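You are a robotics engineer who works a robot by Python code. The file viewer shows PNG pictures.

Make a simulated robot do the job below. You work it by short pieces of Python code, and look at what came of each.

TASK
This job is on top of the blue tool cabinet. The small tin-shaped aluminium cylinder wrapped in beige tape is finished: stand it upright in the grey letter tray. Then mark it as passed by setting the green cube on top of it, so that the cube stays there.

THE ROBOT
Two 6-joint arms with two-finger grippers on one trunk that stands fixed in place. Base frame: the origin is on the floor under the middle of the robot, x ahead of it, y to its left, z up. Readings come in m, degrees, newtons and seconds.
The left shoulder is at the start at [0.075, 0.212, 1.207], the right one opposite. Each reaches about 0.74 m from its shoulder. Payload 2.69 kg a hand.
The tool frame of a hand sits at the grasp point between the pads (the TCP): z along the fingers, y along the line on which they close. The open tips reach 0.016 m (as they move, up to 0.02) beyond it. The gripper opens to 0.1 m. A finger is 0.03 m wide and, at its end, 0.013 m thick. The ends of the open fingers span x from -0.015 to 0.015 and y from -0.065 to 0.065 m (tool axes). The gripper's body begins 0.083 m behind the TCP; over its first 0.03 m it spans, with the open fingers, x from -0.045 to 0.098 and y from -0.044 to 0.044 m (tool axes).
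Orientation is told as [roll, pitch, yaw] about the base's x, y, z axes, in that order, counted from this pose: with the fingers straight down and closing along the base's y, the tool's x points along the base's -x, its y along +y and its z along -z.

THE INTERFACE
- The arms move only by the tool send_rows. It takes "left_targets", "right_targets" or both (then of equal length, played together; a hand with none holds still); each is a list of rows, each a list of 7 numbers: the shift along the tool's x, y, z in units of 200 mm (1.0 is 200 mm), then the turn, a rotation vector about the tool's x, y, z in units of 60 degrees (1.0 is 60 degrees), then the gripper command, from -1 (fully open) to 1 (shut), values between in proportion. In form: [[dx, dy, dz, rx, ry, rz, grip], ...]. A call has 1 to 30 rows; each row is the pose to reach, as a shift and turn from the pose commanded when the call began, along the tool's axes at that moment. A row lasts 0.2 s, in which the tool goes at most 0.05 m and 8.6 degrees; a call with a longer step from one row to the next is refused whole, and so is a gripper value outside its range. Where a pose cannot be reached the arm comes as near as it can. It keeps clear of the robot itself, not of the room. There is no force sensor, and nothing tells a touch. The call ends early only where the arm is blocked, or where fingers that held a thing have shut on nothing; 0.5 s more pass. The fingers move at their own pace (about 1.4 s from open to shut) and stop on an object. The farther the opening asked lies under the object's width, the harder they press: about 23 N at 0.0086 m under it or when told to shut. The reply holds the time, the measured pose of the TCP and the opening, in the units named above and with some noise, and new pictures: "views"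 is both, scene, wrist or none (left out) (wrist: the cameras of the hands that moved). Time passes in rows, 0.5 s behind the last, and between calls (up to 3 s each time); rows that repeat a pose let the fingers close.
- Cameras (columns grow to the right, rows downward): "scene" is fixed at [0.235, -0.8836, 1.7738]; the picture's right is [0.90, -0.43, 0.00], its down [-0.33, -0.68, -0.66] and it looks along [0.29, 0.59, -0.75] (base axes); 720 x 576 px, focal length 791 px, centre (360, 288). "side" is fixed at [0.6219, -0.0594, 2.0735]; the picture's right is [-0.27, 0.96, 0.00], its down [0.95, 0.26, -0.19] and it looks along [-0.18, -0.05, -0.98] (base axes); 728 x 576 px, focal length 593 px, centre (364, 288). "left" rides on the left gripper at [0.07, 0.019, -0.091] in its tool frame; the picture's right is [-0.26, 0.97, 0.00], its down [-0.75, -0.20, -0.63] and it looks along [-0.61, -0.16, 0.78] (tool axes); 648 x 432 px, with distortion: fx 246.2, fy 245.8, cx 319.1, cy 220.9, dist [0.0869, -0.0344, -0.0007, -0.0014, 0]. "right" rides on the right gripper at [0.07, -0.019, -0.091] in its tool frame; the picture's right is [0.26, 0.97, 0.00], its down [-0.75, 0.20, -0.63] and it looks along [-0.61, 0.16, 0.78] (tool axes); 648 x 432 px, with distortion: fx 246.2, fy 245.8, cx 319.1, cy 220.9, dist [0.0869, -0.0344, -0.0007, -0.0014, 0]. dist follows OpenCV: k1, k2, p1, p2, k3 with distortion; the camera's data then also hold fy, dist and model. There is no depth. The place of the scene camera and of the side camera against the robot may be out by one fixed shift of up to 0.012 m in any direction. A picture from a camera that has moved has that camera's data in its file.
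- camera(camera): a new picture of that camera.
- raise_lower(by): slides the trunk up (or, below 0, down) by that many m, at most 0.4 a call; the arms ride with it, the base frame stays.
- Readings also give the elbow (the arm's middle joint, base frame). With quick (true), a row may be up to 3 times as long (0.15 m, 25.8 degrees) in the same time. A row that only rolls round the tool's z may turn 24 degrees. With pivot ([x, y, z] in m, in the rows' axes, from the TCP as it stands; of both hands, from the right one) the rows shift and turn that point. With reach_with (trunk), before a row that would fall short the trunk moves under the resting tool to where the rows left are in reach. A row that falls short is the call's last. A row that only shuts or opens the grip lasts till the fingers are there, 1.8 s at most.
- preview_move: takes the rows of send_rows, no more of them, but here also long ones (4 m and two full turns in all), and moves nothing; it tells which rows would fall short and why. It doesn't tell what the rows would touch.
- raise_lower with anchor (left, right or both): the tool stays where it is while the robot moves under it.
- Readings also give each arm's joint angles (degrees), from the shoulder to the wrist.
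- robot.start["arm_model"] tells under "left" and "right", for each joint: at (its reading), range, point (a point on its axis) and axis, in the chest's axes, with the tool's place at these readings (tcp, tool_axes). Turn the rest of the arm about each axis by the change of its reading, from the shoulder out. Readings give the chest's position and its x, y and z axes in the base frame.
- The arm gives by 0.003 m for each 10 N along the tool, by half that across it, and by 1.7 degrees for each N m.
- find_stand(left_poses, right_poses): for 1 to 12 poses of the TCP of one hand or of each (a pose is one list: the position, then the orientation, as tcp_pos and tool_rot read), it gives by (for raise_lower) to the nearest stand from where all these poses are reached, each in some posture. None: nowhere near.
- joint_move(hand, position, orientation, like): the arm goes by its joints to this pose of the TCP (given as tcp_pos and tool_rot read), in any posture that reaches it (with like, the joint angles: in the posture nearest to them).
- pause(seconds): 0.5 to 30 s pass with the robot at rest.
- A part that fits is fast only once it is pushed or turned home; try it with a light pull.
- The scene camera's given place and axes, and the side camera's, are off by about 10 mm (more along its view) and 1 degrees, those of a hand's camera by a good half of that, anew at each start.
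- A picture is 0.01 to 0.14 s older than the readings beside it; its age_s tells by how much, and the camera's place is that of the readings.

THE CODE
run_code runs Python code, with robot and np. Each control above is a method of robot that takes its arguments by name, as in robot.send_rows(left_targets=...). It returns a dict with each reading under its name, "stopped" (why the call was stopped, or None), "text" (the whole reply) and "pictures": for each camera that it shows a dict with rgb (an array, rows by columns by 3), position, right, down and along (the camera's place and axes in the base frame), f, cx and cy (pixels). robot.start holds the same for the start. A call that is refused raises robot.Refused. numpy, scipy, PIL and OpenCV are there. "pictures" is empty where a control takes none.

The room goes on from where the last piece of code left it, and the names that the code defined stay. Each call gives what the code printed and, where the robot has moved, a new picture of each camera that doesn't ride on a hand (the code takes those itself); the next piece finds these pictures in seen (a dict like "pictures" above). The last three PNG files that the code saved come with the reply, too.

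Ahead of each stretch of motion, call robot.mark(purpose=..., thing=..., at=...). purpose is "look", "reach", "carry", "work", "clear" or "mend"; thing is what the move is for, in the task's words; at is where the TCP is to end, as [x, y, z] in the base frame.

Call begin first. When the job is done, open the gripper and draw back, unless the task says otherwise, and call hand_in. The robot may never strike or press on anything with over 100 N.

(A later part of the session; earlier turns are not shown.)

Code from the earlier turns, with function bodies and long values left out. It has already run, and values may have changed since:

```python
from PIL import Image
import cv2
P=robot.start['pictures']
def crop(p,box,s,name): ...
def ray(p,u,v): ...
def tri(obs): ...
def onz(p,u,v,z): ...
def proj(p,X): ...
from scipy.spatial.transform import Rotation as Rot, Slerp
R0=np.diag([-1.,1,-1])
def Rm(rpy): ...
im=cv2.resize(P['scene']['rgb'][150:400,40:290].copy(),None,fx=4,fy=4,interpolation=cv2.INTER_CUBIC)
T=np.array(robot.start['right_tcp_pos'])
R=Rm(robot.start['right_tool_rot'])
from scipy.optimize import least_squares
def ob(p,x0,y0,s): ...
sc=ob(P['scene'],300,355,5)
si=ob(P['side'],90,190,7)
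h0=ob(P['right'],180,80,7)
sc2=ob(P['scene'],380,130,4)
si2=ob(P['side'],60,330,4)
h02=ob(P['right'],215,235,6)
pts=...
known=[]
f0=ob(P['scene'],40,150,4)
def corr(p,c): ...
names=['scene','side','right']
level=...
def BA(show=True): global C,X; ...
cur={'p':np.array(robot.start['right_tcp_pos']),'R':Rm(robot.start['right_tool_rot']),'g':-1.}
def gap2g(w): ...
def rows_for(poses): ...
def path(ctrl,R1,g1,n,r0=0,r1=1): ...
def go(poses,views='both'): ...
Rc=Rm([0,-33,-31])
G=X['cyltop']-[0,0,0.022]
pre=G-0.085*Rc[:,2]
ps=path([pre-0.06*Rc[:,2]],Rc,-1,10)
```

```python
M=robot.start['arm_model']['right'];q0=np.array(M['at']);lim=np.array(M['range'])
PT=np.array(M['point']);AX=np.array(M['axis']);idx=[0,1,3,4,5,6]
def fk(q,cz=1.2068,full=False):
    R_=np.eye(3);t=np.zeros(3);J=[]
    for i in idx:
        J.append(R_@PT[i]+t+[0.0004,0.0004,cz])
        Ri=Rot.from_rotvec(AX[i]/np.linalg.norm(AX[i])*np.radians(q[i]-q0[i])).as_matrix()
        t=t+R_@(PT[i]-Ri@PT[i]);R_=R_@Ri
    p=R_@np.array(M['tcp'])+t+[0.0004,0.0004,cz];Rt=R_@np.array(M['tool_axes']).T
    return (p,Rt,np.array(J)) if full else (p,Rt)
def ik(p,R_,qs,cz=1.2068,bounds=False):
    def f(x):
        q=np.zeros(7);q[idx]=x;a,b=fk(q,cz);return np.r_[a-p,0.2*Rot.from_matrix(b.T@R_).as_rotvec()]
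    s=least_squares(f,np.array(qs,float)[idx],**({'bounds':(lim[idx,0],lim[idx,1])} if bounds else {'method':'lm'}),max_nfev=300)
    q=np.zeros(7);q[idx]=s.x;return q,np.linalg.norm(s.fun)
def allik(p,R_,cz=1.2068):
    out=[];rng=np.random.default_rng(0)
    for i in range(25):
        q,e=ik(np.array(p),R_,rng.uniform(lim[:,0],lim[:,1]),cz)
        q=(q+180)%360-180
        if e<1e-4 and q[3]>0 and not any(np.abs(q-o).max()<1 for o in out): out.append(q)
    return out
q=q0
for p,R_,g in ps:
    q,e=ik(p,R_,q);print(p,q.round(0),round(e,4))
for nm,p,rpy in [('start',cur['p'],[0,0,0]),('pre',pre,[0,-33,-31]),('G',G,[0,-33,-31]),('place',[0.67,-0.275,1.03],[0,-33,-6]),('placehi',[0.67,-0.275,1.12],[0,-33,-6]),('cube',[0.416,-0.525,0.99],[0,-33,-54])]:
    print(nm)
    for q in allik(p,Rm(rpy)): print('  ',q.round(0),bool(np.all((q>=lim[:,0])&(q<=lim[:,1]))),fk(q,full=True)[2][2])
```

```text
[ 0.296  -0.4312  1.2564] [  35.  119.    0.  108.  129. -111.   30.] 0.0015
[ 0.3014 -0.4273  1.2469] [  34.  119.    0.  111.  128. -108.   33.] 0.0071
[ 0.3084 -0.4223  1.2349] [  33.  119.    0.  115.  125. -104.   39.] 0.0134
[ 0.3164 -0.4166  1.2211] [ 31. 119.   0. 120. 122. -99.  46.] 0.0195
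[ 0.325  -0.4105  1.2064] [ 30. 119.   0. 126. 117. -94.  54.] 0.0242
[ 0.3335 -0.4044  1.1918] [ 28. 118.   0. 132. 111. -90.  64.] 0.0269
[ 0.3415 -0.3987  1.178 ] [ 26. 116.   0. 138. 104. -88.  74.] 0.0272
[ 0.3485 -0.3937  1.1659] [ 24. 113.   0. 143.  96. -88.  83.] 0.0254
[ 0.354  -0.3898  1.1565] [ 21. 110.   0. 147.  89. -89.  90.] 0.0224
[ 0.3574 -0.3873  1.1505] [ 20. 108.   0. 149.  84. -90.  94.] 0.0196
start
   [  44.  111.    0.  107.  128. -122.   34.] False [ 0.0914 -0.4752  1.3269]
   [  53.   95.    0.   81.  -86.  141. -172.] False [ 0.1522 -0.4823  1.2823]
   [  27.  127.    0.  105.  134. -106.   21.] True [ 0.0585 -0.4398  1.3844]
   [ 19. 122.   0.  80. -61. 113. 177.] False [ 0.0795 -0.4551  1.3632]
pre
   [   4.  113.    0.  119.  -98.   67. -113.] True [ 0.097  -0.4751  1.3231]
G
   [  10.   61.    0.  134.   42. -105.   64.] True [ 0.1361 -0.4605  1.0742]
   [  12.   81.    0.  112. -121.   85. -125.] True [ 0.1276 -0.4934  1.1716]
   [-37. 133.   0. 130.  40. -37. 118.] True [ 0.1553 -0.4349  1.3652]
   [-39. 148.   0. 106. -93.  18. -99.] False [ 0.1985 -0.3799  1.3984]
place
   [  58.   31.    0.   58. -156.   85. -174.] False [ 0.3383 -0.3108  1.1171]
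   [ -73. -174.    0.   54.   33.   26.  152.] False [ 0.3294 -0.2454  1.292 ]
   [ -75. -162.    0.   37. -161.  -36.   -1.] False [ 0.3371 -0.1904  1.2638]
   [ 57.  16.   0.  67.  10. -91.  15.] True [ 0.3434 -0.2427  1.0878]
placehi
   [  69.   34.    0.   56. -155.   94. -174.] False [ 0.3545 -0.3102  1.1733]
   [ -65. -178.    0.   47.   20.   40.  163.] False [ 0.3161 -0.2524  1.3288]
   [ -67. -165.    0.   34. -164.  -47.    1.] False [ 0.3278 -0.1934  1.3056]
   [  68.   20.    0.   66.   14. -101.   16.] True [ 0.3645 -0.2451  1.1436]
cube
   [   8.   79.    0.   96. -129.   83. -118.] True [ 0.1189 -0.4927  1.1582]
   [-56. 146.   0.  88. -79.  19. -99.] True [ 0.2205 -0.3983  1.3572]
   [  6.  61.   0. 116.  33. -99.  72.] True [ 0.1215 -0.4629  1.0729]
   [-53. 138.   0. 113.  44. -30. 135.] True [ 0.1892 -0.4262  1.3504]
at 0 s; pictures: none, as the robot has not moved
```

```python
def jac(q):
    p,R_=fk(q);J=[]
    for i in idx:
        d=np.array(q,float);d[i]+=0.01;a,b=fk(d)
        J.append(np.r_[a-p,0.2*Rot.from_matrix(b@R_.T).as_rotvec()]/np.radians(0.01))
    J=np.array(J).T;return np.sign(np.linalg.det(J))*np.linalg.svd(J)[1][-1]
print(jac(q0),jac([10,61,0,134,42,-105,64]),jac([57,16,0,67,10,-91,15]),jac([-37,133,0,130,40,-37,118]))
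for cz in (1.2068,1.30,1.38):
  print('cz',cz)
  for yaw in (-31,-10,10):
    R_=Rm([0,-33,yaw])
    for nm,p in (('pre',G-0.07*R_[:,2]),('up',G+[0,0,0.07]),('G',G)):
        print(' ',yaw,nm,[(q[idx].round(0).astype(int).tolist(),round(float(jac(q)),3)) for q in allik(p,R_,cz) if q[5]<0 and np.all((q>=lim[:,0]-8)&(q<=lim[:,1]+8))])
```

```text
0.01703431821921704 -0.035261090831738395 -0.08148978205942065 0.045247163704290584
cz 1.2068
  -31 pre []
  -31 up [([15, 81, 135, 62, -99, 75], -0.024), ([-13, 123, 133, 67, -53, 93], 0.03)]
  -31 G [([10, 61, 134, 42, -105, 64], -0.036), ([-37, 133, 130, 40, -37, 118], 0.045)]
  -10 pre []
  -10 up []
  -10 G [([-7, 88, 132, 57, -66, 56], -0.021), ([-29, 115, 129, 50, -36, 78], 0.022)]
  10 pre []
  10 up []
  10 G []
cz 1.3
  -31 pre [([3, 52, 140, 32, -108, 62], -0.032), ([-46, 131, 135, 24, -42, 132], 0.042)]
  -31 up [([8, 54, 132, 35, -105, 59], -0.04), ([-45, 136, 127, 29, -33, 130], 0.045)]
  -31 G [([4, 39, 124, 19, -98, 47], -0.058), ([-66, 150, 113, -4, -26, 171], 0.046)]
  -10 pre []
  -10 up [([-5, 76, 131, 52, -74, 51], -0.034), ([-41, 123, 125, 31, -25, 97], 0.025)]
  -10 G [([-4, 54, 125, 38, -80, 37], -0.058), ([-66, 148, 98, -62, -14, -151], 0.012)]
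  10 pre []
  10 up [([-15, 93, 125, 69, -46, 30], -0.023), ([-44, 146, 104, -155, -9, -73], 0.019), ([-36, 117, 123, 59, -17, 50], 0.017)]
  10 G [([-8, 66, 121, 56, -63, 17], -0.061), ([-68, 152, 90, -105, -23, -120], 0.035)]
cz 1.38
  -31 pre [([-70, 151, 119, -8, -36, 176], 0.061), ([-2, 32, 130, 12, -99, 45], -0.055)]
  -31 up [([3, 38, 123, 17, -97, 46], -0.061), ([-68, 152, 111, -8, -26, 177], 0.045)]
  -31 G [([0, 28, 112, 8, -84, 39], -0.082)]
  -10 pre [([-13, 54, 130, 33, -75, 39], -0.053), ([-71, 142, 107, -44, -24, -177], 0.025)]
  -10 up [([-4, 52, 124, 36, -79, 35], -0.06), ([-69, 150, 97, -62, -17, -149], 0.015)]
  -10 G [([-5, 38, 113, 27, -73, 24], -0.079)]
  10 pre [([-20, 70, 123, 54, -53, 20], -0.057), ([-71, 146, 93, -97, -25, -136], 0.034)]
  10 up [([-8, 63, 120, 55, -64, 16], -0.063), ([-70, 153, 88, -102, -25, -123], 0.036)]
  10 G [([-6, 48, 110, 46, -65, 4], -0.076)]
at 0 s; pictures: none, as the robot has not moved
```

```python
def track(way,qs,cz=1.2068,n=8,verbose=True):
    q=np.array(qs,float);worst=9
    for (pa,Ra),(pb,Rb) in zip(way[:-1],way[1:]):
        sl=Slerp([0,1],Rot.from_matrix([Ra,Rb]));es=[];js=[];mg=[]
        for t in np.linspace(0,1,n):
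            q,e=ik(np.array(pa)*(1-t)+np.array(pb)*t,sl(t).as_matrix(),q,cz);es.append(e);js.append(jac(q));mg.append(np.minimum(q-lim[:,0],lim[:,1]-q)[idx].min())
        print(np.round(pb,3),q[idx].round(0),'err',round(max(es),4),'sv',round(max(js),3),'margin',round(min(mg)),'elbow',fk(q,cz,True)[2][2].round(3))
for yaw in (-40,-50):
    Rc=Rm([0,-33,yaw]);Rp=Rm([0,-33,-8]);Rk=Rm([0,-33,-54]);PL=np.array([0.668,-0.277,G[2]]);K=np.array([0.416,-0.525,0.993])
    pre=G+[0,0,0.075]
    q1,e=ik(pre,Rc,[15,70,0,135,50,-105,75]);print(yaw,q1.round(0),e,jac(q1))
    track([(pre,Rc),(G,Rc),(G+[0.03,0.02,0.095],Rc),(PL+[0,0,0.095],Rp),(PL,Rp),(PL+[-0.03,0,0.08],Rp),(K+[0,0,0.08],Rk),(K,Rk),(K+[0.05,0.04,0.11],Rk),(PL+[0,0,0.09],Rp),(PL+[0,0,0.05],Rp)],q1)
    for t in np.linspace(0,1,6): print('   ',fk(q0*(1-t)+q1*t)[0])
```

```text
-40 [  24.   68.    0.  134.   55. -118.   77.] 2.4322616864423343e-16 -0.029717282932633204
[ 0.425 -0.428  1.029] [  15.   51.  132.   32. -117.   65.] err 0.0 sv -0.03 margin -3 elbow [ 0.166 -0.43   1.041]
[ 0.455 -0.408  1.124] [  38.   51.  127.   40. -134.   65.] err 0.0 sv -0.033 margin -19 elbow [ 0.251 -0.413  1.092]
[ 0.668 -0.277  1.124] [  68.   20.   67.   12. -102.   17.] err 0.0 sv -0.033 margin -19 elbow [ 0.365 -0.244  1.145]
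[ 0.668 -0.277  1.029] [ 57.  16.  68.   9. -92.  17.] err 0.0 sv -0.075 margin 13 elbow [ 0.342 -0.242  1.086]
[ 0.638 -0.277  1.109] [  61.   19.   81.   13. -108.   19.] err 0.0 sv -0.083 margin 7 elbow [ 0.352 -0.253  1.11 ]
[ 0.416 -0.525  1.073] [ 10.  80. 120.  53. -99.  81.] err 0.0 sv -0.03 margin -6 elbow [ 0.122 -0.493  1.165]
[ 0.416 -0.525  0.993] [  6.  62. 116.  34. -99.  72.] err 0.0 sv -0.03 margin 15 elbow [ 0.122 -0.464  1.076]
[ 0.466 -0.485  1.103] [  34.   55.  111.   32. -124.   64.] err 0.0 sv -0.046 margin -9 elbow [ 0.232 -0.43   1.097]
[ 0.668 -0.277  1.119] [  68.   20.   67.   12. -101.   17.] err 0.0 sv -0.047 margin -9 elbow [ 0.364 -0.244  1.141]
[ 0.668 -0.277  1.079] [ 63.  18.  68.  11. -98.  17.] err 0.0 sv -0.076 margin 14 elbow [ 0.355 -0.244  1.114]
    [ 0.293  -0.4336  1.2627]
    [ 0.3158 -0.4621  1.2161]
    [ 0.3443 -0.4744  1.1748]
    [ 0.3752 -0.4708  1.1412]
    [ 0.4038 -0.4538  1.1172]
    [ 0.4251 -0.428   1.1039]
-50 [  31.   55.    0.  131.   42. -134.   76.] 1.8467509178068534e-16 -0.027977503535344315
[ 0.425 -0.428  1.029] [  21.   42.  128.   20. -127.   64.] err 0.0 sv -0.028 margin -19 elbow [ 0.196 -0.395  1.019]
[ 0.455 -0.408  1.124] [  42.   41.  122.   22. -141.   60.] err 0.0 sv -0.032 margin -26 elbow [ 0.28  -0.374  1.078]
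[ 0.668 -0.277  1.124] [  68.   20.   67.   12. -102.   17.] err 0.0 sv -0.032 margin -26 elbow [ 0.365 -0.244  1.145]
[ 0.668 -0.277  1.029] [ 57.  16.  68.   9. -92.  17.] err 0.0 sv -0.075 margin 13 elbow [ 0.342 -0.242  1.086]
[ 0.638 -0.277  1.109] [  61.   19.   81.   13. -108.   19.] err 0.0 sv -0.083 margin 7 elbow [ 0.352 -0.253  1.11 ]
[ 0.416 -0.525  1.073] [ 10.  80. 120.  53. -99.  81.] err 0.0 sv -0.03 margin -6 elbow [ 0.122 -0.493  1.165]
[ 0.416 -0.525  0.993] [  6.  62. 116.  34. -99.  72.] err 0.0 sv -0.03 margin 15 elbow [ 0.122 -0.464  1.076]
[ 0.466 -0.485  1.103] [  34.   55.  111.   32. -124.   64.] err 0.0 sv -0.046 margin -9 elbow [ 0.232 -0.43   1.097]
[ 0.668 -0.277  1.119] [  68.   20.   67.   12. -101.   17.] err 0.0 sv -0.047 margin -9 elbow [ 0.364 -0.244  1.141]
[ 0.668 -0.277  1.079] [ 63.  18.  68.  11. -98.  17.] err 0.0 sv -0.076 margin 14 elbow [ 0.355 -0.244  1.114]
    [ 0.293  -0.4336  1.2627]
    [ 0.3161 -0.4701  1.2149]
    [ 0.3482 -0.4857  1.1736]
    [ 0.3822 -0.4809  1.1414]
    [ 0.4101 -0.4596  1.1189]
    [ 0.4251 -0.428   1.1039]
at 0 s; pictures: none, as the robot has not moved
```

```python
for cz,yaw in ((1.2068,-30),(1.3068,-27),(1.3468,-27)):
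    Rc=Rm([0,-33,yaw]);Rp=Rm([0,-33,-8]);Rk=Rm([0,-33,-54]);PL=np.array([0.665,-0.277,G[2]]);K=np.array([0.416,-0.525,0.993])
    pre=G+[-0.015,0.008,0.075]
    q1,e=ik(pre,Rc,[10,55,0,132,35,-105,55],cz);print(cz,yaw,q1.round(0),e,jac(q1))
    track([(pre,Rc),(G,Rc),(G+[0.04,0.025,0.095],Rm([0,-33,yaw+5])),(PL+[0,0,0.095],Rp),(PL,Rp),(PL+[-0.03,0,0.08],Rp),(K+[0,0,0.08],Rk),(K,Rk),(K+[0.06,0.06,0.11],Rm([0,-33,-38])),(PL+[0,0,0.09],Rp),(PL+[0,0,0.05],Rp)],q1,cz)
    print([fk(q0*(1-t)+q1*t,cz)[0].round(3) for t in np.linspace(0,1,6)])
```

```text
1.2068 -30 [  3. 103.   0. 139.  67. -77.  84.] 0.0005082087191707499 6.795160360571574e-06
[ 0.425 -0.428  1.029] [   9.   62.  134.   43. -104.   64.] err 0.0005 sv 0.0 margin 5 elbow [ 0.133 -0.464  1.079]
[ 0.465 -0.403  1.124] [  33.   61.  128.   54. -118.   60.] err 0.0 sv -0.035 margin -3 elbow [ 0.217 -0.449  1.118]
[ 0.665 -0.277  1.124] [  68.   20.   68.   13. -103.   17.] err 0.0 sv -0.04 margin -11 elbow [ 0.364 -0.245  1.142]
[ 0.665 -0.277  1.029] [ 56.  16.  69.   9. -92.  17.] err 0.0 sv -0.077 margin 12 elbow [ 0.341 -0.242  1.083]
[ 0.635 -0.277  1.109] [  61.   19.   82.   13. -109.   19.] err 0.0 sv -0.085 margin 6 elbow [ 0.351 -0.254  1.108]
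[ 0.416 -0.525  1.073] [ 10.  80. 120.  53. -99.  81.] err 0.0 sv -0.03 margin -6 elbow [ 0.122 -0.493  1.165]
[ 0.416 -0.525  0.993] [  6.  62. 116.  34. -99.  72.] err 0.0 sv -0.03 margin 15 elbow [ 0.122 -0.464  1.076]
[ 0.476 -0.465  1.103] [  31.   60.  116.   43. -115.   58.] err 0.0 sv -0.045 margin 0 elbow [ 0.212 -0.447  1.108]
[ 0.665 -0.277  1.119] [  67.   20.   68.   12. -102.   17.] err 0.0 sv -0.047 margin -5 elbow [ 0.363 -0.245  1.139]
[ 0.665 -0.277  1.079] [ 62.  18.  70.  11. -98.  17.] err 0.0 sv -0.078 margin 13 elbow [ 0.354 -0.245  1.111]
[array([ 0.293, -0.434,  1.263]), array([ 0.321, -0.455,  1.223]), array([ 0.348, -0.467,  1.186]), array([ 0.373, -0.465,  1.153]), array([ 0.395, -0.45 ,  1.125]), array([ 0.41 , -0.42 ,  1.104])]
1.3068 -27 [   3.   60.    0.  137.   39. -100.   62.] 2.6189335839212703e-16 -0.034776677640897105
[ 0.425 -0.428  1.029] [  2.  41. 124.  22. -94.  45.] err 0.0 sv -0.035 margin 7 elbow [ 0.107 -0.399  1.09 ]
[ 0.465 -0.403  1.124] [  19.   48.  127.   35. -109.   47.] err 0.0 sv -0.048 margin 6 elbow [ 0.182 -0.418  1.136]
[ 0.665 -0.277  1.124] [ 56.  16.  69.   9. -92.  17.] err 0.0 sv -0.048 margin 3 elbow [ 0.34  -0.242  1.18 ]
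[ 0.665 -0.277  1.029] [ 49.  12.  61.   5. -76.  16.] err 0.0 sv -0.079 margin 23 elbow [ 0.318 -0.234  1.145]
[ 0.635 -0.277  1.109] [ 49.  15.  81.   8. -96.  18.] err 0.0 sv -0.079 margin 19 elbow [ 0.319 -0.247  1.149]
[ 0.416 -0.525  1.073] [  5.  58. 114.  30. -98.  70.] err 0.0 sv -0.055 margin 8 elbow [ 0.12  -0.454  1.157]
[ 0.416 -0.525  0.993] [  3.  44. 104.  16. -88.  62.] err 0.0 sv -0.055 margin 17 elbow [ 0.114 -0.411  1.102]
[ 0.476 -0.465  1.103] [  19.   48.  113.   27. -105.   52.] err 0.0 sv -0.061 margin 10 elbow [ 0.185 -0.417  1.136]
[ 0.665 -0.277  1.119] [ 55.  15.  69.   8. -91.  17.] err 0.0 sv -0.061 margin 8 elbow [ 0.338 -0.242  1.178]
[ 0.665 -0.277  1.079] [ 52.  14.  66.   7. -85.  17.] err 0.0 sv -0.084 margin 24 elbow [ 0.328 -0.239  1.161]
[array([ 0.293, -0.434,  1.363]), array([ 0.327, -0.468,  1.293]), array([ 0.358, -0.48 ,  1.227]), array([ 0.385, -0.471,  1.169]), array([ 0.403, -0.448,  1.127]), array([ 0.41 , -0.42 ,  1.104])]
1.3468 -27 [  1.  48.   0. 133.  28. -99.  52.] 2.612368385088746e-16 -0.04469805366995942
[ 0.425 -0.428  1.029] [  0.  34. 118.  16. -88.  40.] err 0.0 sv -0.045 margin 11 elbow [ 0.098 -0.373  1.109]
[ 0.465 -0.403  1.124] [  15.   41.  124.   27. -105.   42.] err 0.0 sv -0.055 margin 10 elbow [ 0.169 -0.396  1.146]
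[ 0.665 -0.277  1.124] [ 52.  14.  67.   7. -86.  17.] err 0.0 sv -0.055 margin 9 elbow [ 0.33  -0.239  1.203]
[ 0.665 -0.277  1.029] [ 47.  11.  54.   4. -68.  16.] err 0.0 sv -0.07 margin 29 elbow [ 0.313 -0.229  1.178]
[ 0.635 -0.277  1.109] [ 45.  13.  78.   6. -90.  17.] err 0.0 sv -0.07 margin 25 elbow [ 0.307 -0.243  1.171]
[ 0.416 -0.525  1.073] [  4.  50. 110.  22. -94.  65.] err 0.0 sv -0.067 margin 15 elbow [ 0.117 -0.432  1.166]
[ 0.416 -0.525  0.993] [  3.  39.  97.  11. -82.  59.] err 0.0 sv -0.067 margin 21 elbow [ 0.113 -0.39   1.124]
[ 0.476 -0.465  1.103] [ 16.  42. 110.  21. -99.  49.] err 0.0 sv -0.07 margin 16 elbow [ 0.175 -0.399  1.152]
[ 0.665 -0.277  1.119] [ 52.  14.  66.   7. -85.  17.] err 0.0 sv -0.07 margin 14 elbow [ 0.328 -0.239  1.201]
[ 0.665 -0.277  1.079] [ 49.  12.  62.   5. -78.  16.] err 0.0 sv -0.081 margin 30 elbow [ 0.32  -0.235  1.187]
[array([ 0.293, -0.434,  1.403]), array([ 0.333, -0.473,  1.325]), array([ 0.369, -0.485,  1.248]), array([ 0.396, -0.474,  1.181]), array([ 0.411, -0.448,  1.132]), array([ 0.41 , -0.42 ,  1.104])]
at 0 s; pictures: none, as the robot has not moved
```

```python
Rc=Rm([0,-33,-27]);pre=G+[-0.015,0.008,0.08]
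robot.mark(purpose='reach',thing='aluminium cylinder wrapped in beige tape',at=G.tolist())
r=robot.raise_lower(by=0.12);print(r['text'])
H1=robot.camera(camera='right')['pictures']['right'];H1['name']='right'
cz=r['chest position'][2]
q1,e=ik(pre,Rc,[3,55,0,135,35,-100,55],cz);print(q1,e)
r=robot.joint_move(hand='right',position=pre.tolist(),orientation=[0,-33,-27],like=q1.tolist());print(r['text'])
cur['p'],cur['R']=pre,Rc
r2=robot.camera(camera='right');H2=r2['pictures']['right'];H2['name']='right'
Image.fromarray(H2['rgb']).resize((1296,864),Image.BICUBIC).save('a.png')
crop(H1,(190,60,350,210),7,'b.png')
```

```text
time_s: 2.0
left_tcp_pos: [0.2699, 0.2862, 1.3803]
left_tool_rot: [-0.1, -0.1, 0.0]
left_finger_gap: 0.0999
left_joint angles: [16.6, 142.0, 0.0, 107.2, -35.7, 91.9, -164.6]
left_elbow: [0.056, 0.3885, 1.5555]
right_tcp_pos: [0.2944, -0.4345, 1.3797]
right_tool_rot: [0.0, 0.0, -0.1]
right_finger_gap: 0.1
right_joint angles: [26.3, 128.0, 0.0, 104.8, 133.9, -105.2, 20.0]
right_elbow: [0.0579, -0.4358, 1.5065]
trunk travel left (down, up): [-0.884, 0.056]
chest position: [0.0006, -0.0006, 1.3259]
chest axes: [[1.0, 0.0, -0.0005], [0.0, 1.0, 0.0006], [0.0005, -0.0006, 1.0]]
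[   2.2553   55.3309    0.      135.2684   34.7176 -100.1767   58.2536] 4.0283251421594604e-16
time_s: 4.8
left_tcp_pos: [0.2714, 0.2869, 1.3799]
left_tool_rot: [-0.1, -0.1, 0.0]
left_finger_gap: 0.0999
left_joint angles: [16.6, 142.1, 0.0, 107.2, -35.6, 91.9, -164.7]
left_elbow: [0.0561, 0.3909, 1.554]
right_tcp_pos: [0.4097, -0.4198, 1.1094]
right_tool_rot: [0.2, -33.2, -27.2]
right_finger_gap: 0.1
right_joint angles: [2.3, 55.0, 0.0, 135.4, 34.3, -100.2, 58.2]
right_elbow: [0.1052, -0.4438, 1.1629]
trunk travel left (down, up): [-0.884, 0.056]
chest position: [0.0006, 0.0009, 1.3259]
chest axes: [[1.0, -0.0001, -0.0002], [0.0001, 1.0, 0.0001], [0.0002, -0.0001, 1.0]]
at 5 s; pictures: scene, side, a.png, b.png
```

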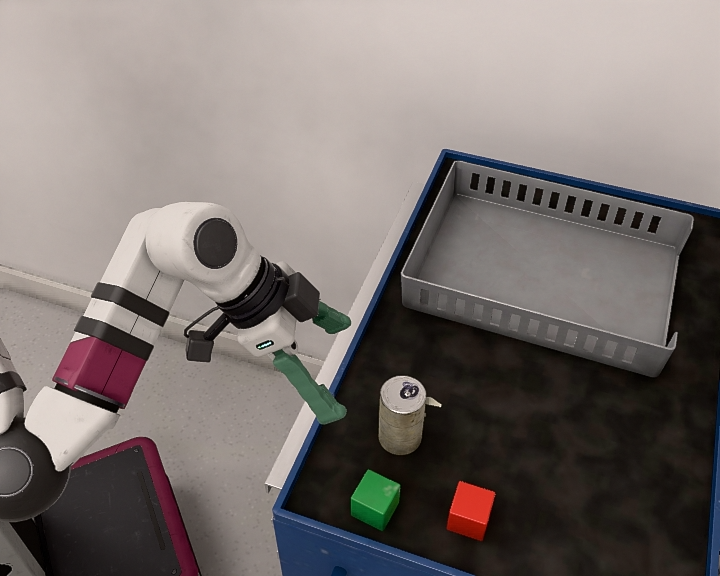

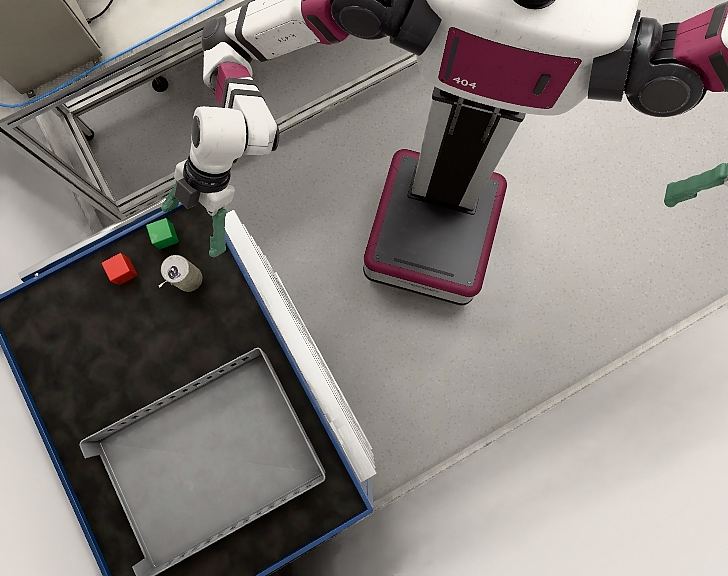

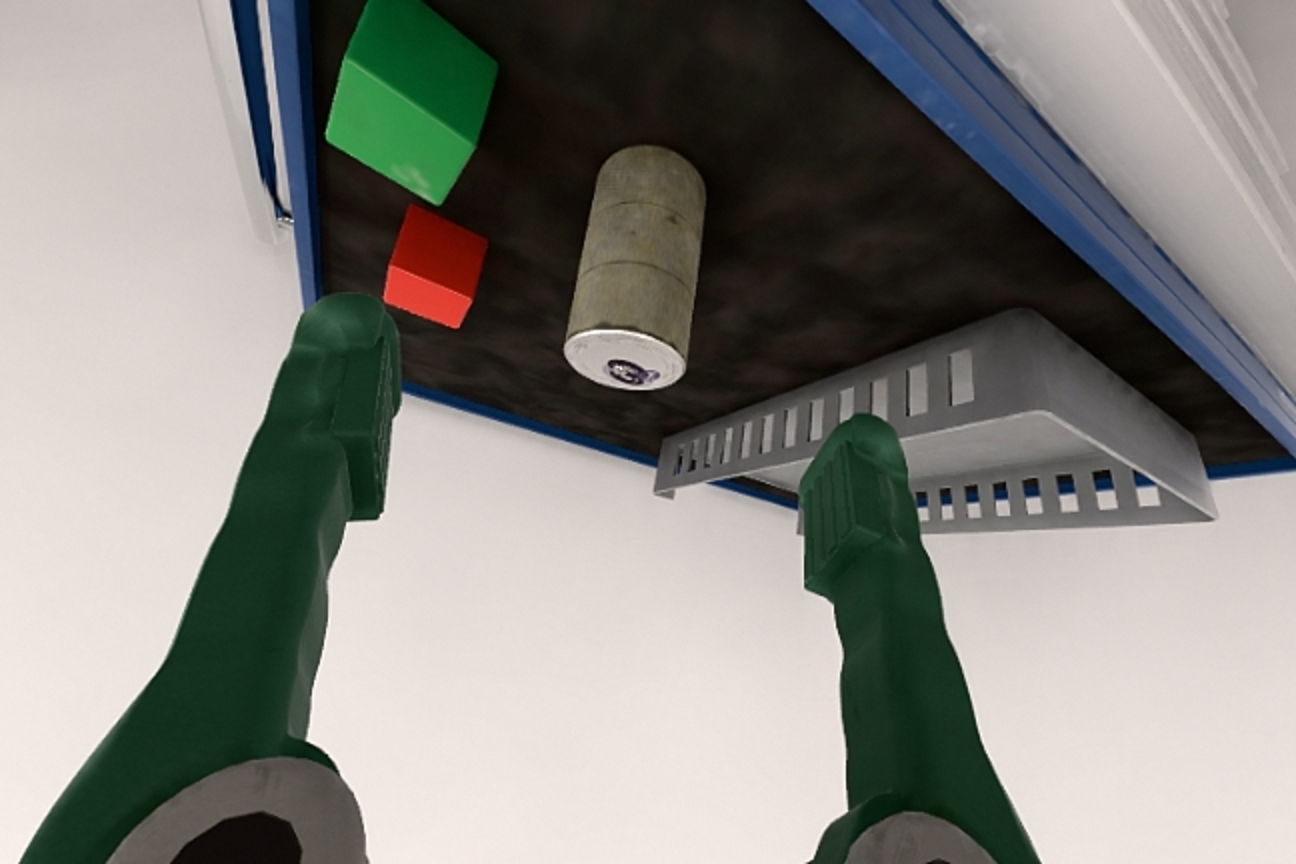

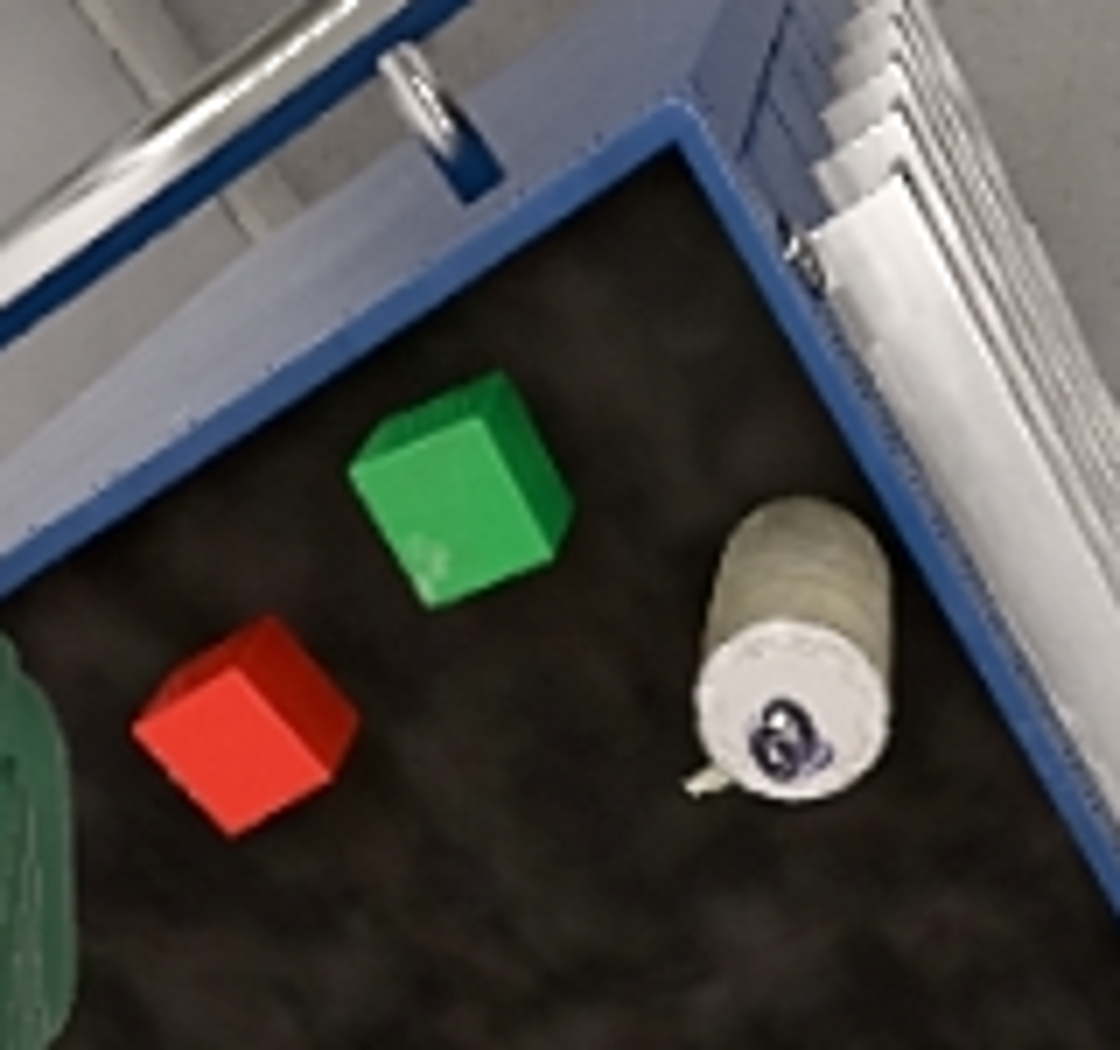

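```python
def cam(c):
    p=robot.camera(camera=c)['pictures'][c];p['name']=c;return p
S2=cam('scene');D2=cam('side');H2=cam('right')
print(H2['position'],r2['pictures']['right']['position'])
crop(H2,(150,0,370,210),5,'a.png')
a=Image.fromarray(S2['rgb']).crop((290,290,460,470)).resize((850,900),Image.BICUBIC)
b=Image.fromarray(D2['rgb']).crop((140,180,240,308)).resize((700,896),Image.BICUBIC)
c=Image.new('RGB',(1550,900));c.paste(a,(0,0));c.paste(b,(850,0));c.save('b.png')
crop(H2,(320,140,648,290),4,'c.png')
```

```text
[ 0.3042 -0.3889  1.1476] [ 0.3042 -0.3889  1.1476]
at 5 s; pictures: a.png, b.png, c.png
```

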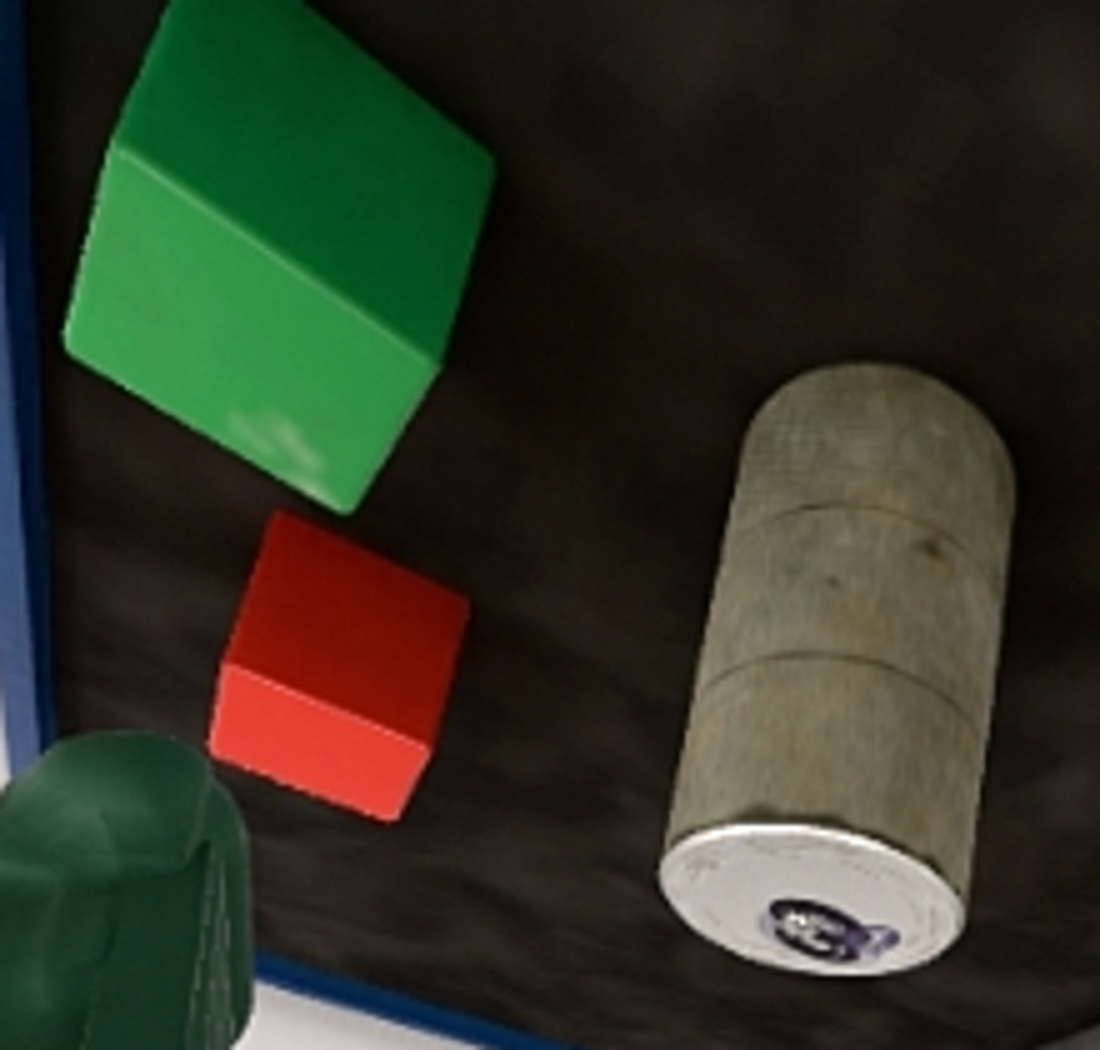

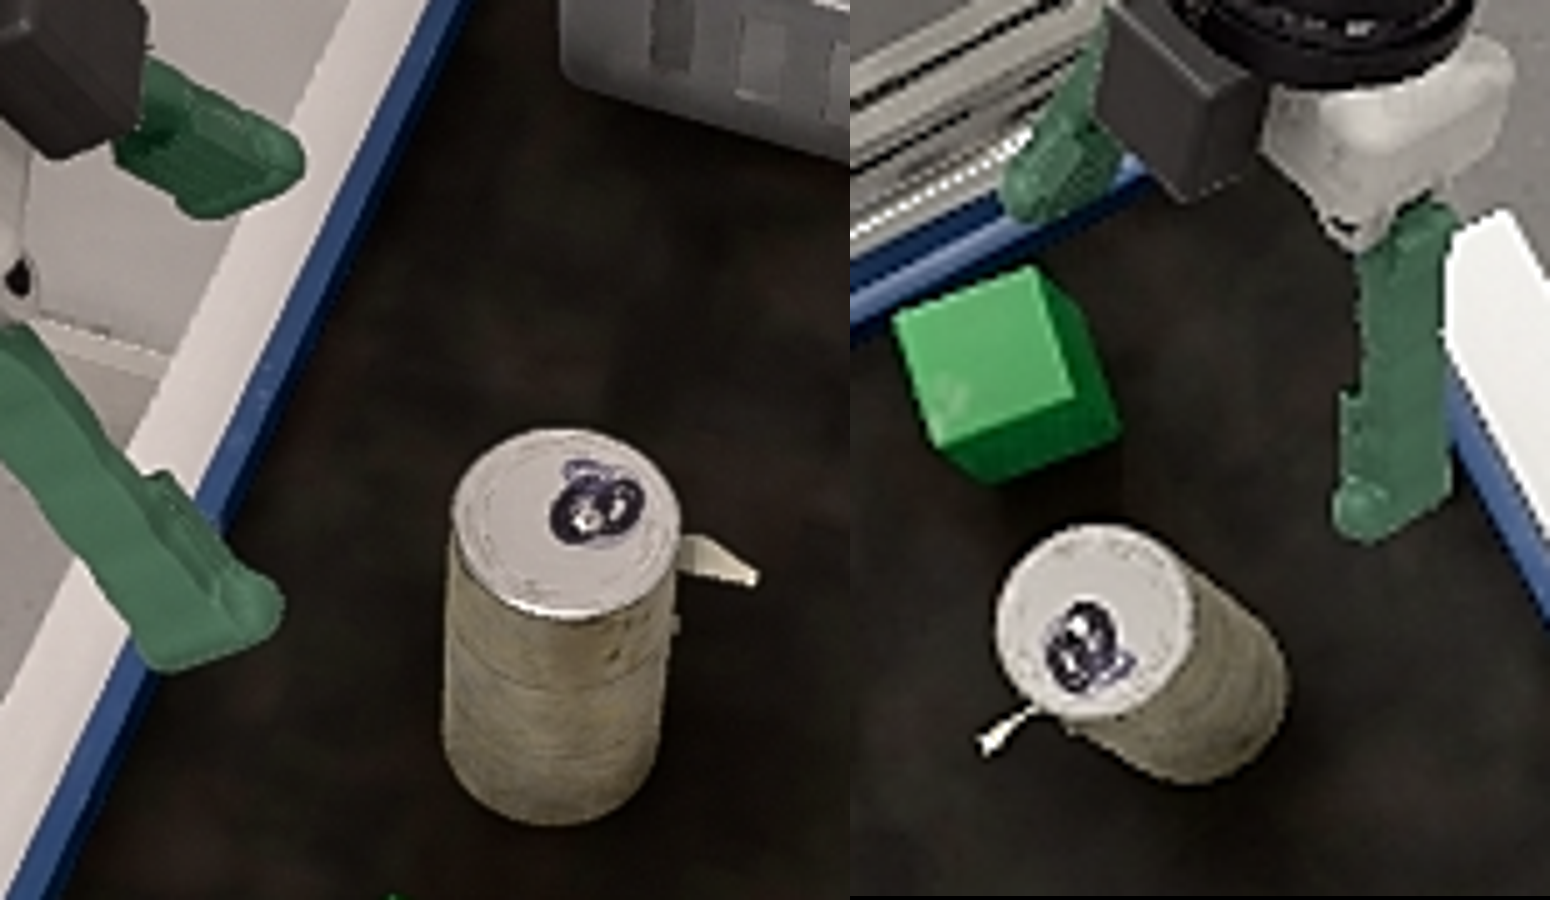

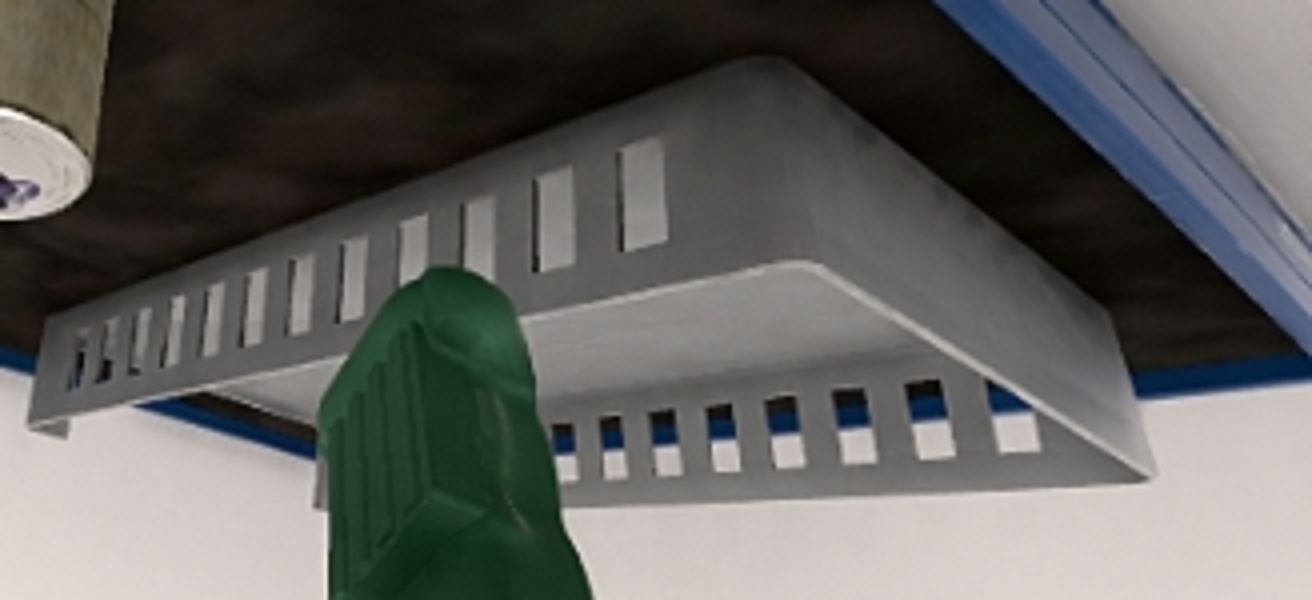

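```python
h1=ob(H1,190,60,7);h2=ob(H2,150,0,5);h22=ob(H2,320,140,4);s3=ob(S2,290,290,5);d3=ob(D2,140,180,7)
add={'g1':[h1(551,562),h2(441,369)],'g2':[h1(431,611),h2(347,520)],'g3':[h1(348,474),h2(61,350)],'g4':[h1(477,416),h2(116,144)],'g4b':[h1(502,369)],'g1b':[h1(578,505),h2(497,161)],
'r1':[h1(332,780),h2(431,745)],'r2':[h1(232,838),h2(395,825)],'r3':[h1(132,730),h2(207,753)],'r4':[h1(237,664),h2(227,660)],'r4b':[h1(271,613),h2(277,508)],'r1b':[h1(361,720),h2(471,600)],
'cab':[h1(680,97)],'cyltop':[h1(791,711)],'tab':[h1(686,790)],'t1':[h22(803,263)],'t2':[h22(1156,477)],'t4':[h22(28,427)],'t5':[h22(67,438)],
'cyl2':[h2(812,902),s3(567,521),d3(1096-850,621)],'tab2':[s3(758,578),d3(983-850,750)]}
for k,v in add.items(): pts.setdefault(k,[]).extend(v)
level.append(['cyltop','cyl2'])
BA()
def circ(c,r,z,n=48):
    a=np.linspace(0,2*np.pi,n);return np.c_[c[0]+r*np.cos(a),c[1]+r*np.sin(a),np.full(n,z)]
def over(p,box,s,Ys,name=None):
    im=np.array(Image.fromarray(p['rgb']).crop(box).resize(((box[2]-box[0])*s,(box[3]-box[1])*s),Image.BICUBIC))
    for u in proj(corr(p,C),np.vstack(Ys)): cv2.circle(im,(int((u[0]+.5-box[0])*s),int((u[1]+.5-box[1])*s)),2,(0,255,255),-1)
    if name: Image.fromarray(im).save(name)
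    return im
zt=X['g4b'][2];c2=X['cyl2']
Y=[circ(c2,0.0245,c2[2]),circ(c2,0.0245,zt)]
over(H2,(260,50,380,210),6,Y,'a.png');over(S2,(360,360,460,470),8,Y,'b.png');over(D2,(150,240,220,300),10,Y,'c.png');
```

```text
cost 40.22714202578062 237
scene [-0.0033  0.0039 -0.0024] [ 1.0663 -0.8199 -0.853 ]
side [ 0.0079 -0.0093  0.0056] [-0.0029 -0.4805 -0.6725]
right [ 0.0042 -0.0018  0.0021] [ 0.2051  0.6827 -0.3293]
cyltop [ 0.4218 -0.4237  1.0471] [0.0012 0.0019 0.0019] [0.2 0.1 0.4 0.2]
tab [ 0.4597 -0.4456  1.0314] [0.0013 0.0019 0.0022] [0.1 0.4 0.4 0.5]
g1 [ 0.4185 -0.4931  0.9998] [0.0011 0.0019 0.002 ] [0.5 0.2 0.7 0.8 0.4]
g2 [ 0.4418 -0.5241  1.0002] [0.0011 0.0019 0.002 ] [0.5 0.6 0.2 0.7 0.5]
g3 [ 0.4099 -0.548   1.0004] [0.001  0.0019 0.002 ] [0.5 0.4 0.4 1.  0.4]
g4 [ 0.3867 -0.5167  1.    ] [0.0011 0.0019 0.002 ] [0.3 0.2 0.6 0.5 0. ]
g4b [ 0.3864 -0.5175  0.9615] [0.0012 0.0019 0.0022] [0.2 0.2 0.4]
g1b [ 0.4174 -0.4927  0.9616] [0.0012 0.0019 0.0022] [0.4 0.9 0.5 0.2]
r1 [ 0.502  -0.5471  0.9998] [0.0011 0.002  0.002 ] [0.2 0.3 0.4 0.8 0.6]
r2 [ 0.5303 -0.5745  1.    ] [0.0011 0.002  0.002 ] [0.6 0.4 0.3 0.7 0.5]
r3 [ 0.5025 -0.6025  1.0002] [0.0011 0.0021 0.002 ] [0.2 0.5 0.4 0.7]
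r4 [ 0.4745 -0.5749  0.9998] [0.001 0.002 0.002] [0.4 0.3 0.5 0.5]
r4b [ 0.4743 -0.5751  0.9617] [0.0011 0.002  0.0021] [0.3 0.5 0.4 0.2]
r1b [ 0.5018 -0.5472  0.9615] [0.0013 0.002  0.0022] [0.1 0.7 0.4 0.2]
cab [ 0.3092 -0.4813  0.9685] [0.0014 0.0019 0.0025] [1.2 0.6 1.3 0.3]
cab2 [0.7846 0.0053 0.968 ] [0.0031 0.0036 0.0025] [0.4 0.5 0.7]
t1 [ 0.5719 -0.2657  1.0237] [0.0017 0.0023 0.002 ] [0.2 0.6 0.9 0.7]
t2 [ 0.7494 -0.0904  1.0229] [0.0026 0.0031 0.002 ] [0.4 0.7 0.8 0.7]
t4 [ 0.8127 -0.5102  1.0232] [0.0023 0.0024 0.0019] [0.4 0.5 0.4 0.3]
t5 [ 0.833  -0.4916  1.0234] [0.0024 0.0024 0.002 ] [0.2 0.2 0.3]
t6 [ 0.9732 -0.3528  1.0234] [0.0032 0.0028 0.002 ] [0.3 0.2]
spot [ 0.8382 -0.3191  0.9603] [0.0027 0.0027 0.0026] [0.5 0.5]
spot2 [ 0.7561 -0.1555  0.9607] [0.0027 0.003  0.0026] [0.6 0.6]
fl [ 0.982  -0.3332  0.9643] [0.0034 0.0029 0.0026] [0.1 0.4 0.6]
cyl2 [ 0.4809 -0.4488  1.0472] [0.0013 0.0019 0.0019] [0.3 0.4 0.2]
tab2 [ 0.5183 -0.471   1.0312] [0.0013 0.002  0.0022] [0.1 0.1]
at 5 s; pictures: a.png, b.png, c.png
```

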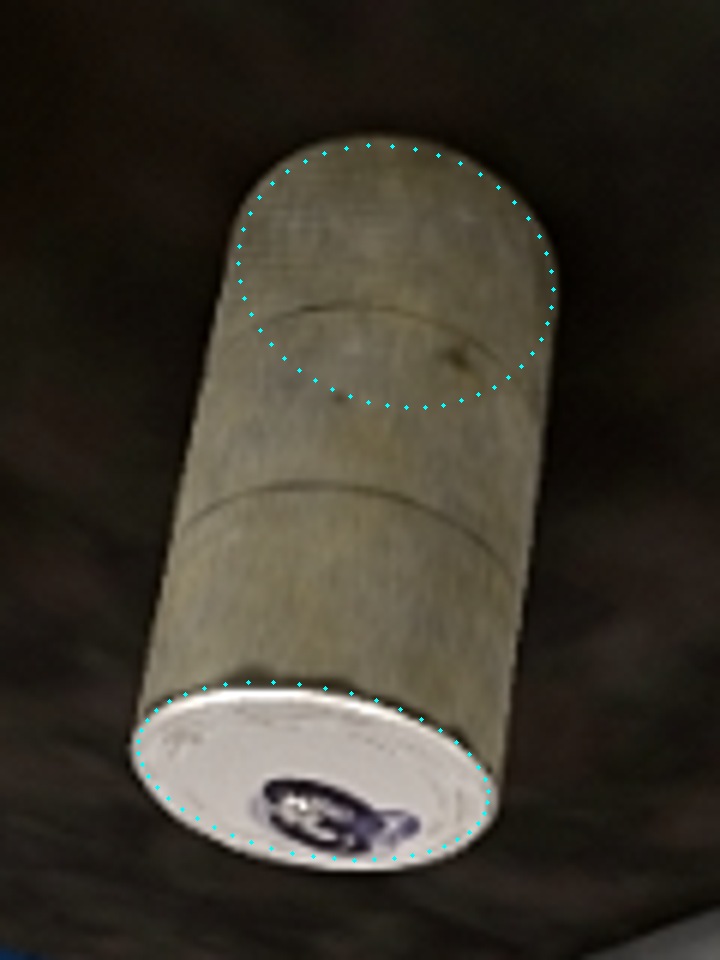

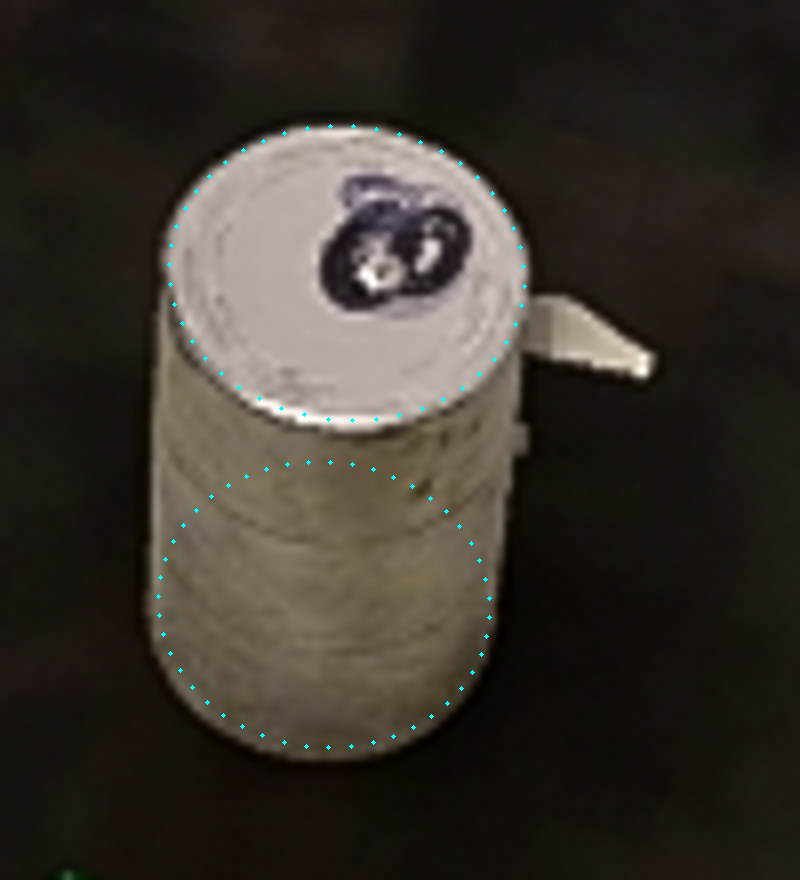

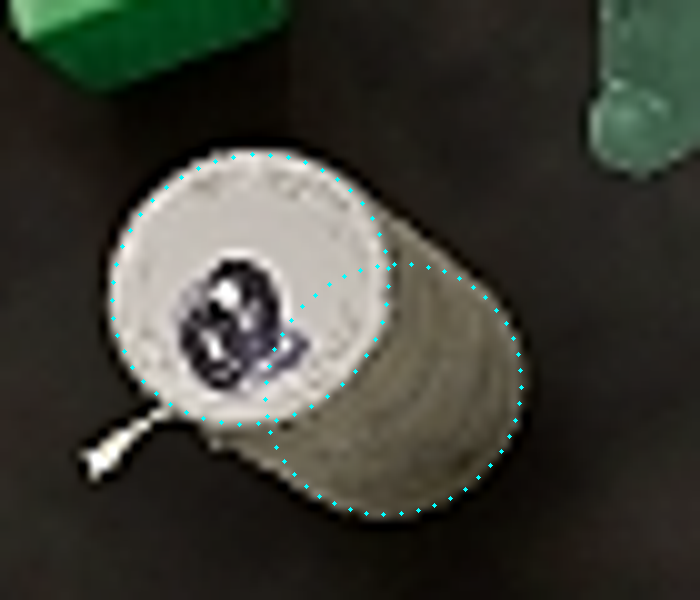

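```python
a=Image.fromarray(H1['rgb']).crop((130,135,230,275)).resize((700,980),Image.BICUBIC)
b=Image.fromarray(H1['rgb']).crop((380,190,480,330)).resize((700,980),Image.BICUBIC)
c=Image.new('RGB',(1400,980));c.paste(a,(0,0));c.paste(b,(700,0));c=c.point(lambda v:min(255,int(255*(v/255)**0.7*1.2)));c.save('a.png')
```

```text
at 5 s; pictures: a.png
```

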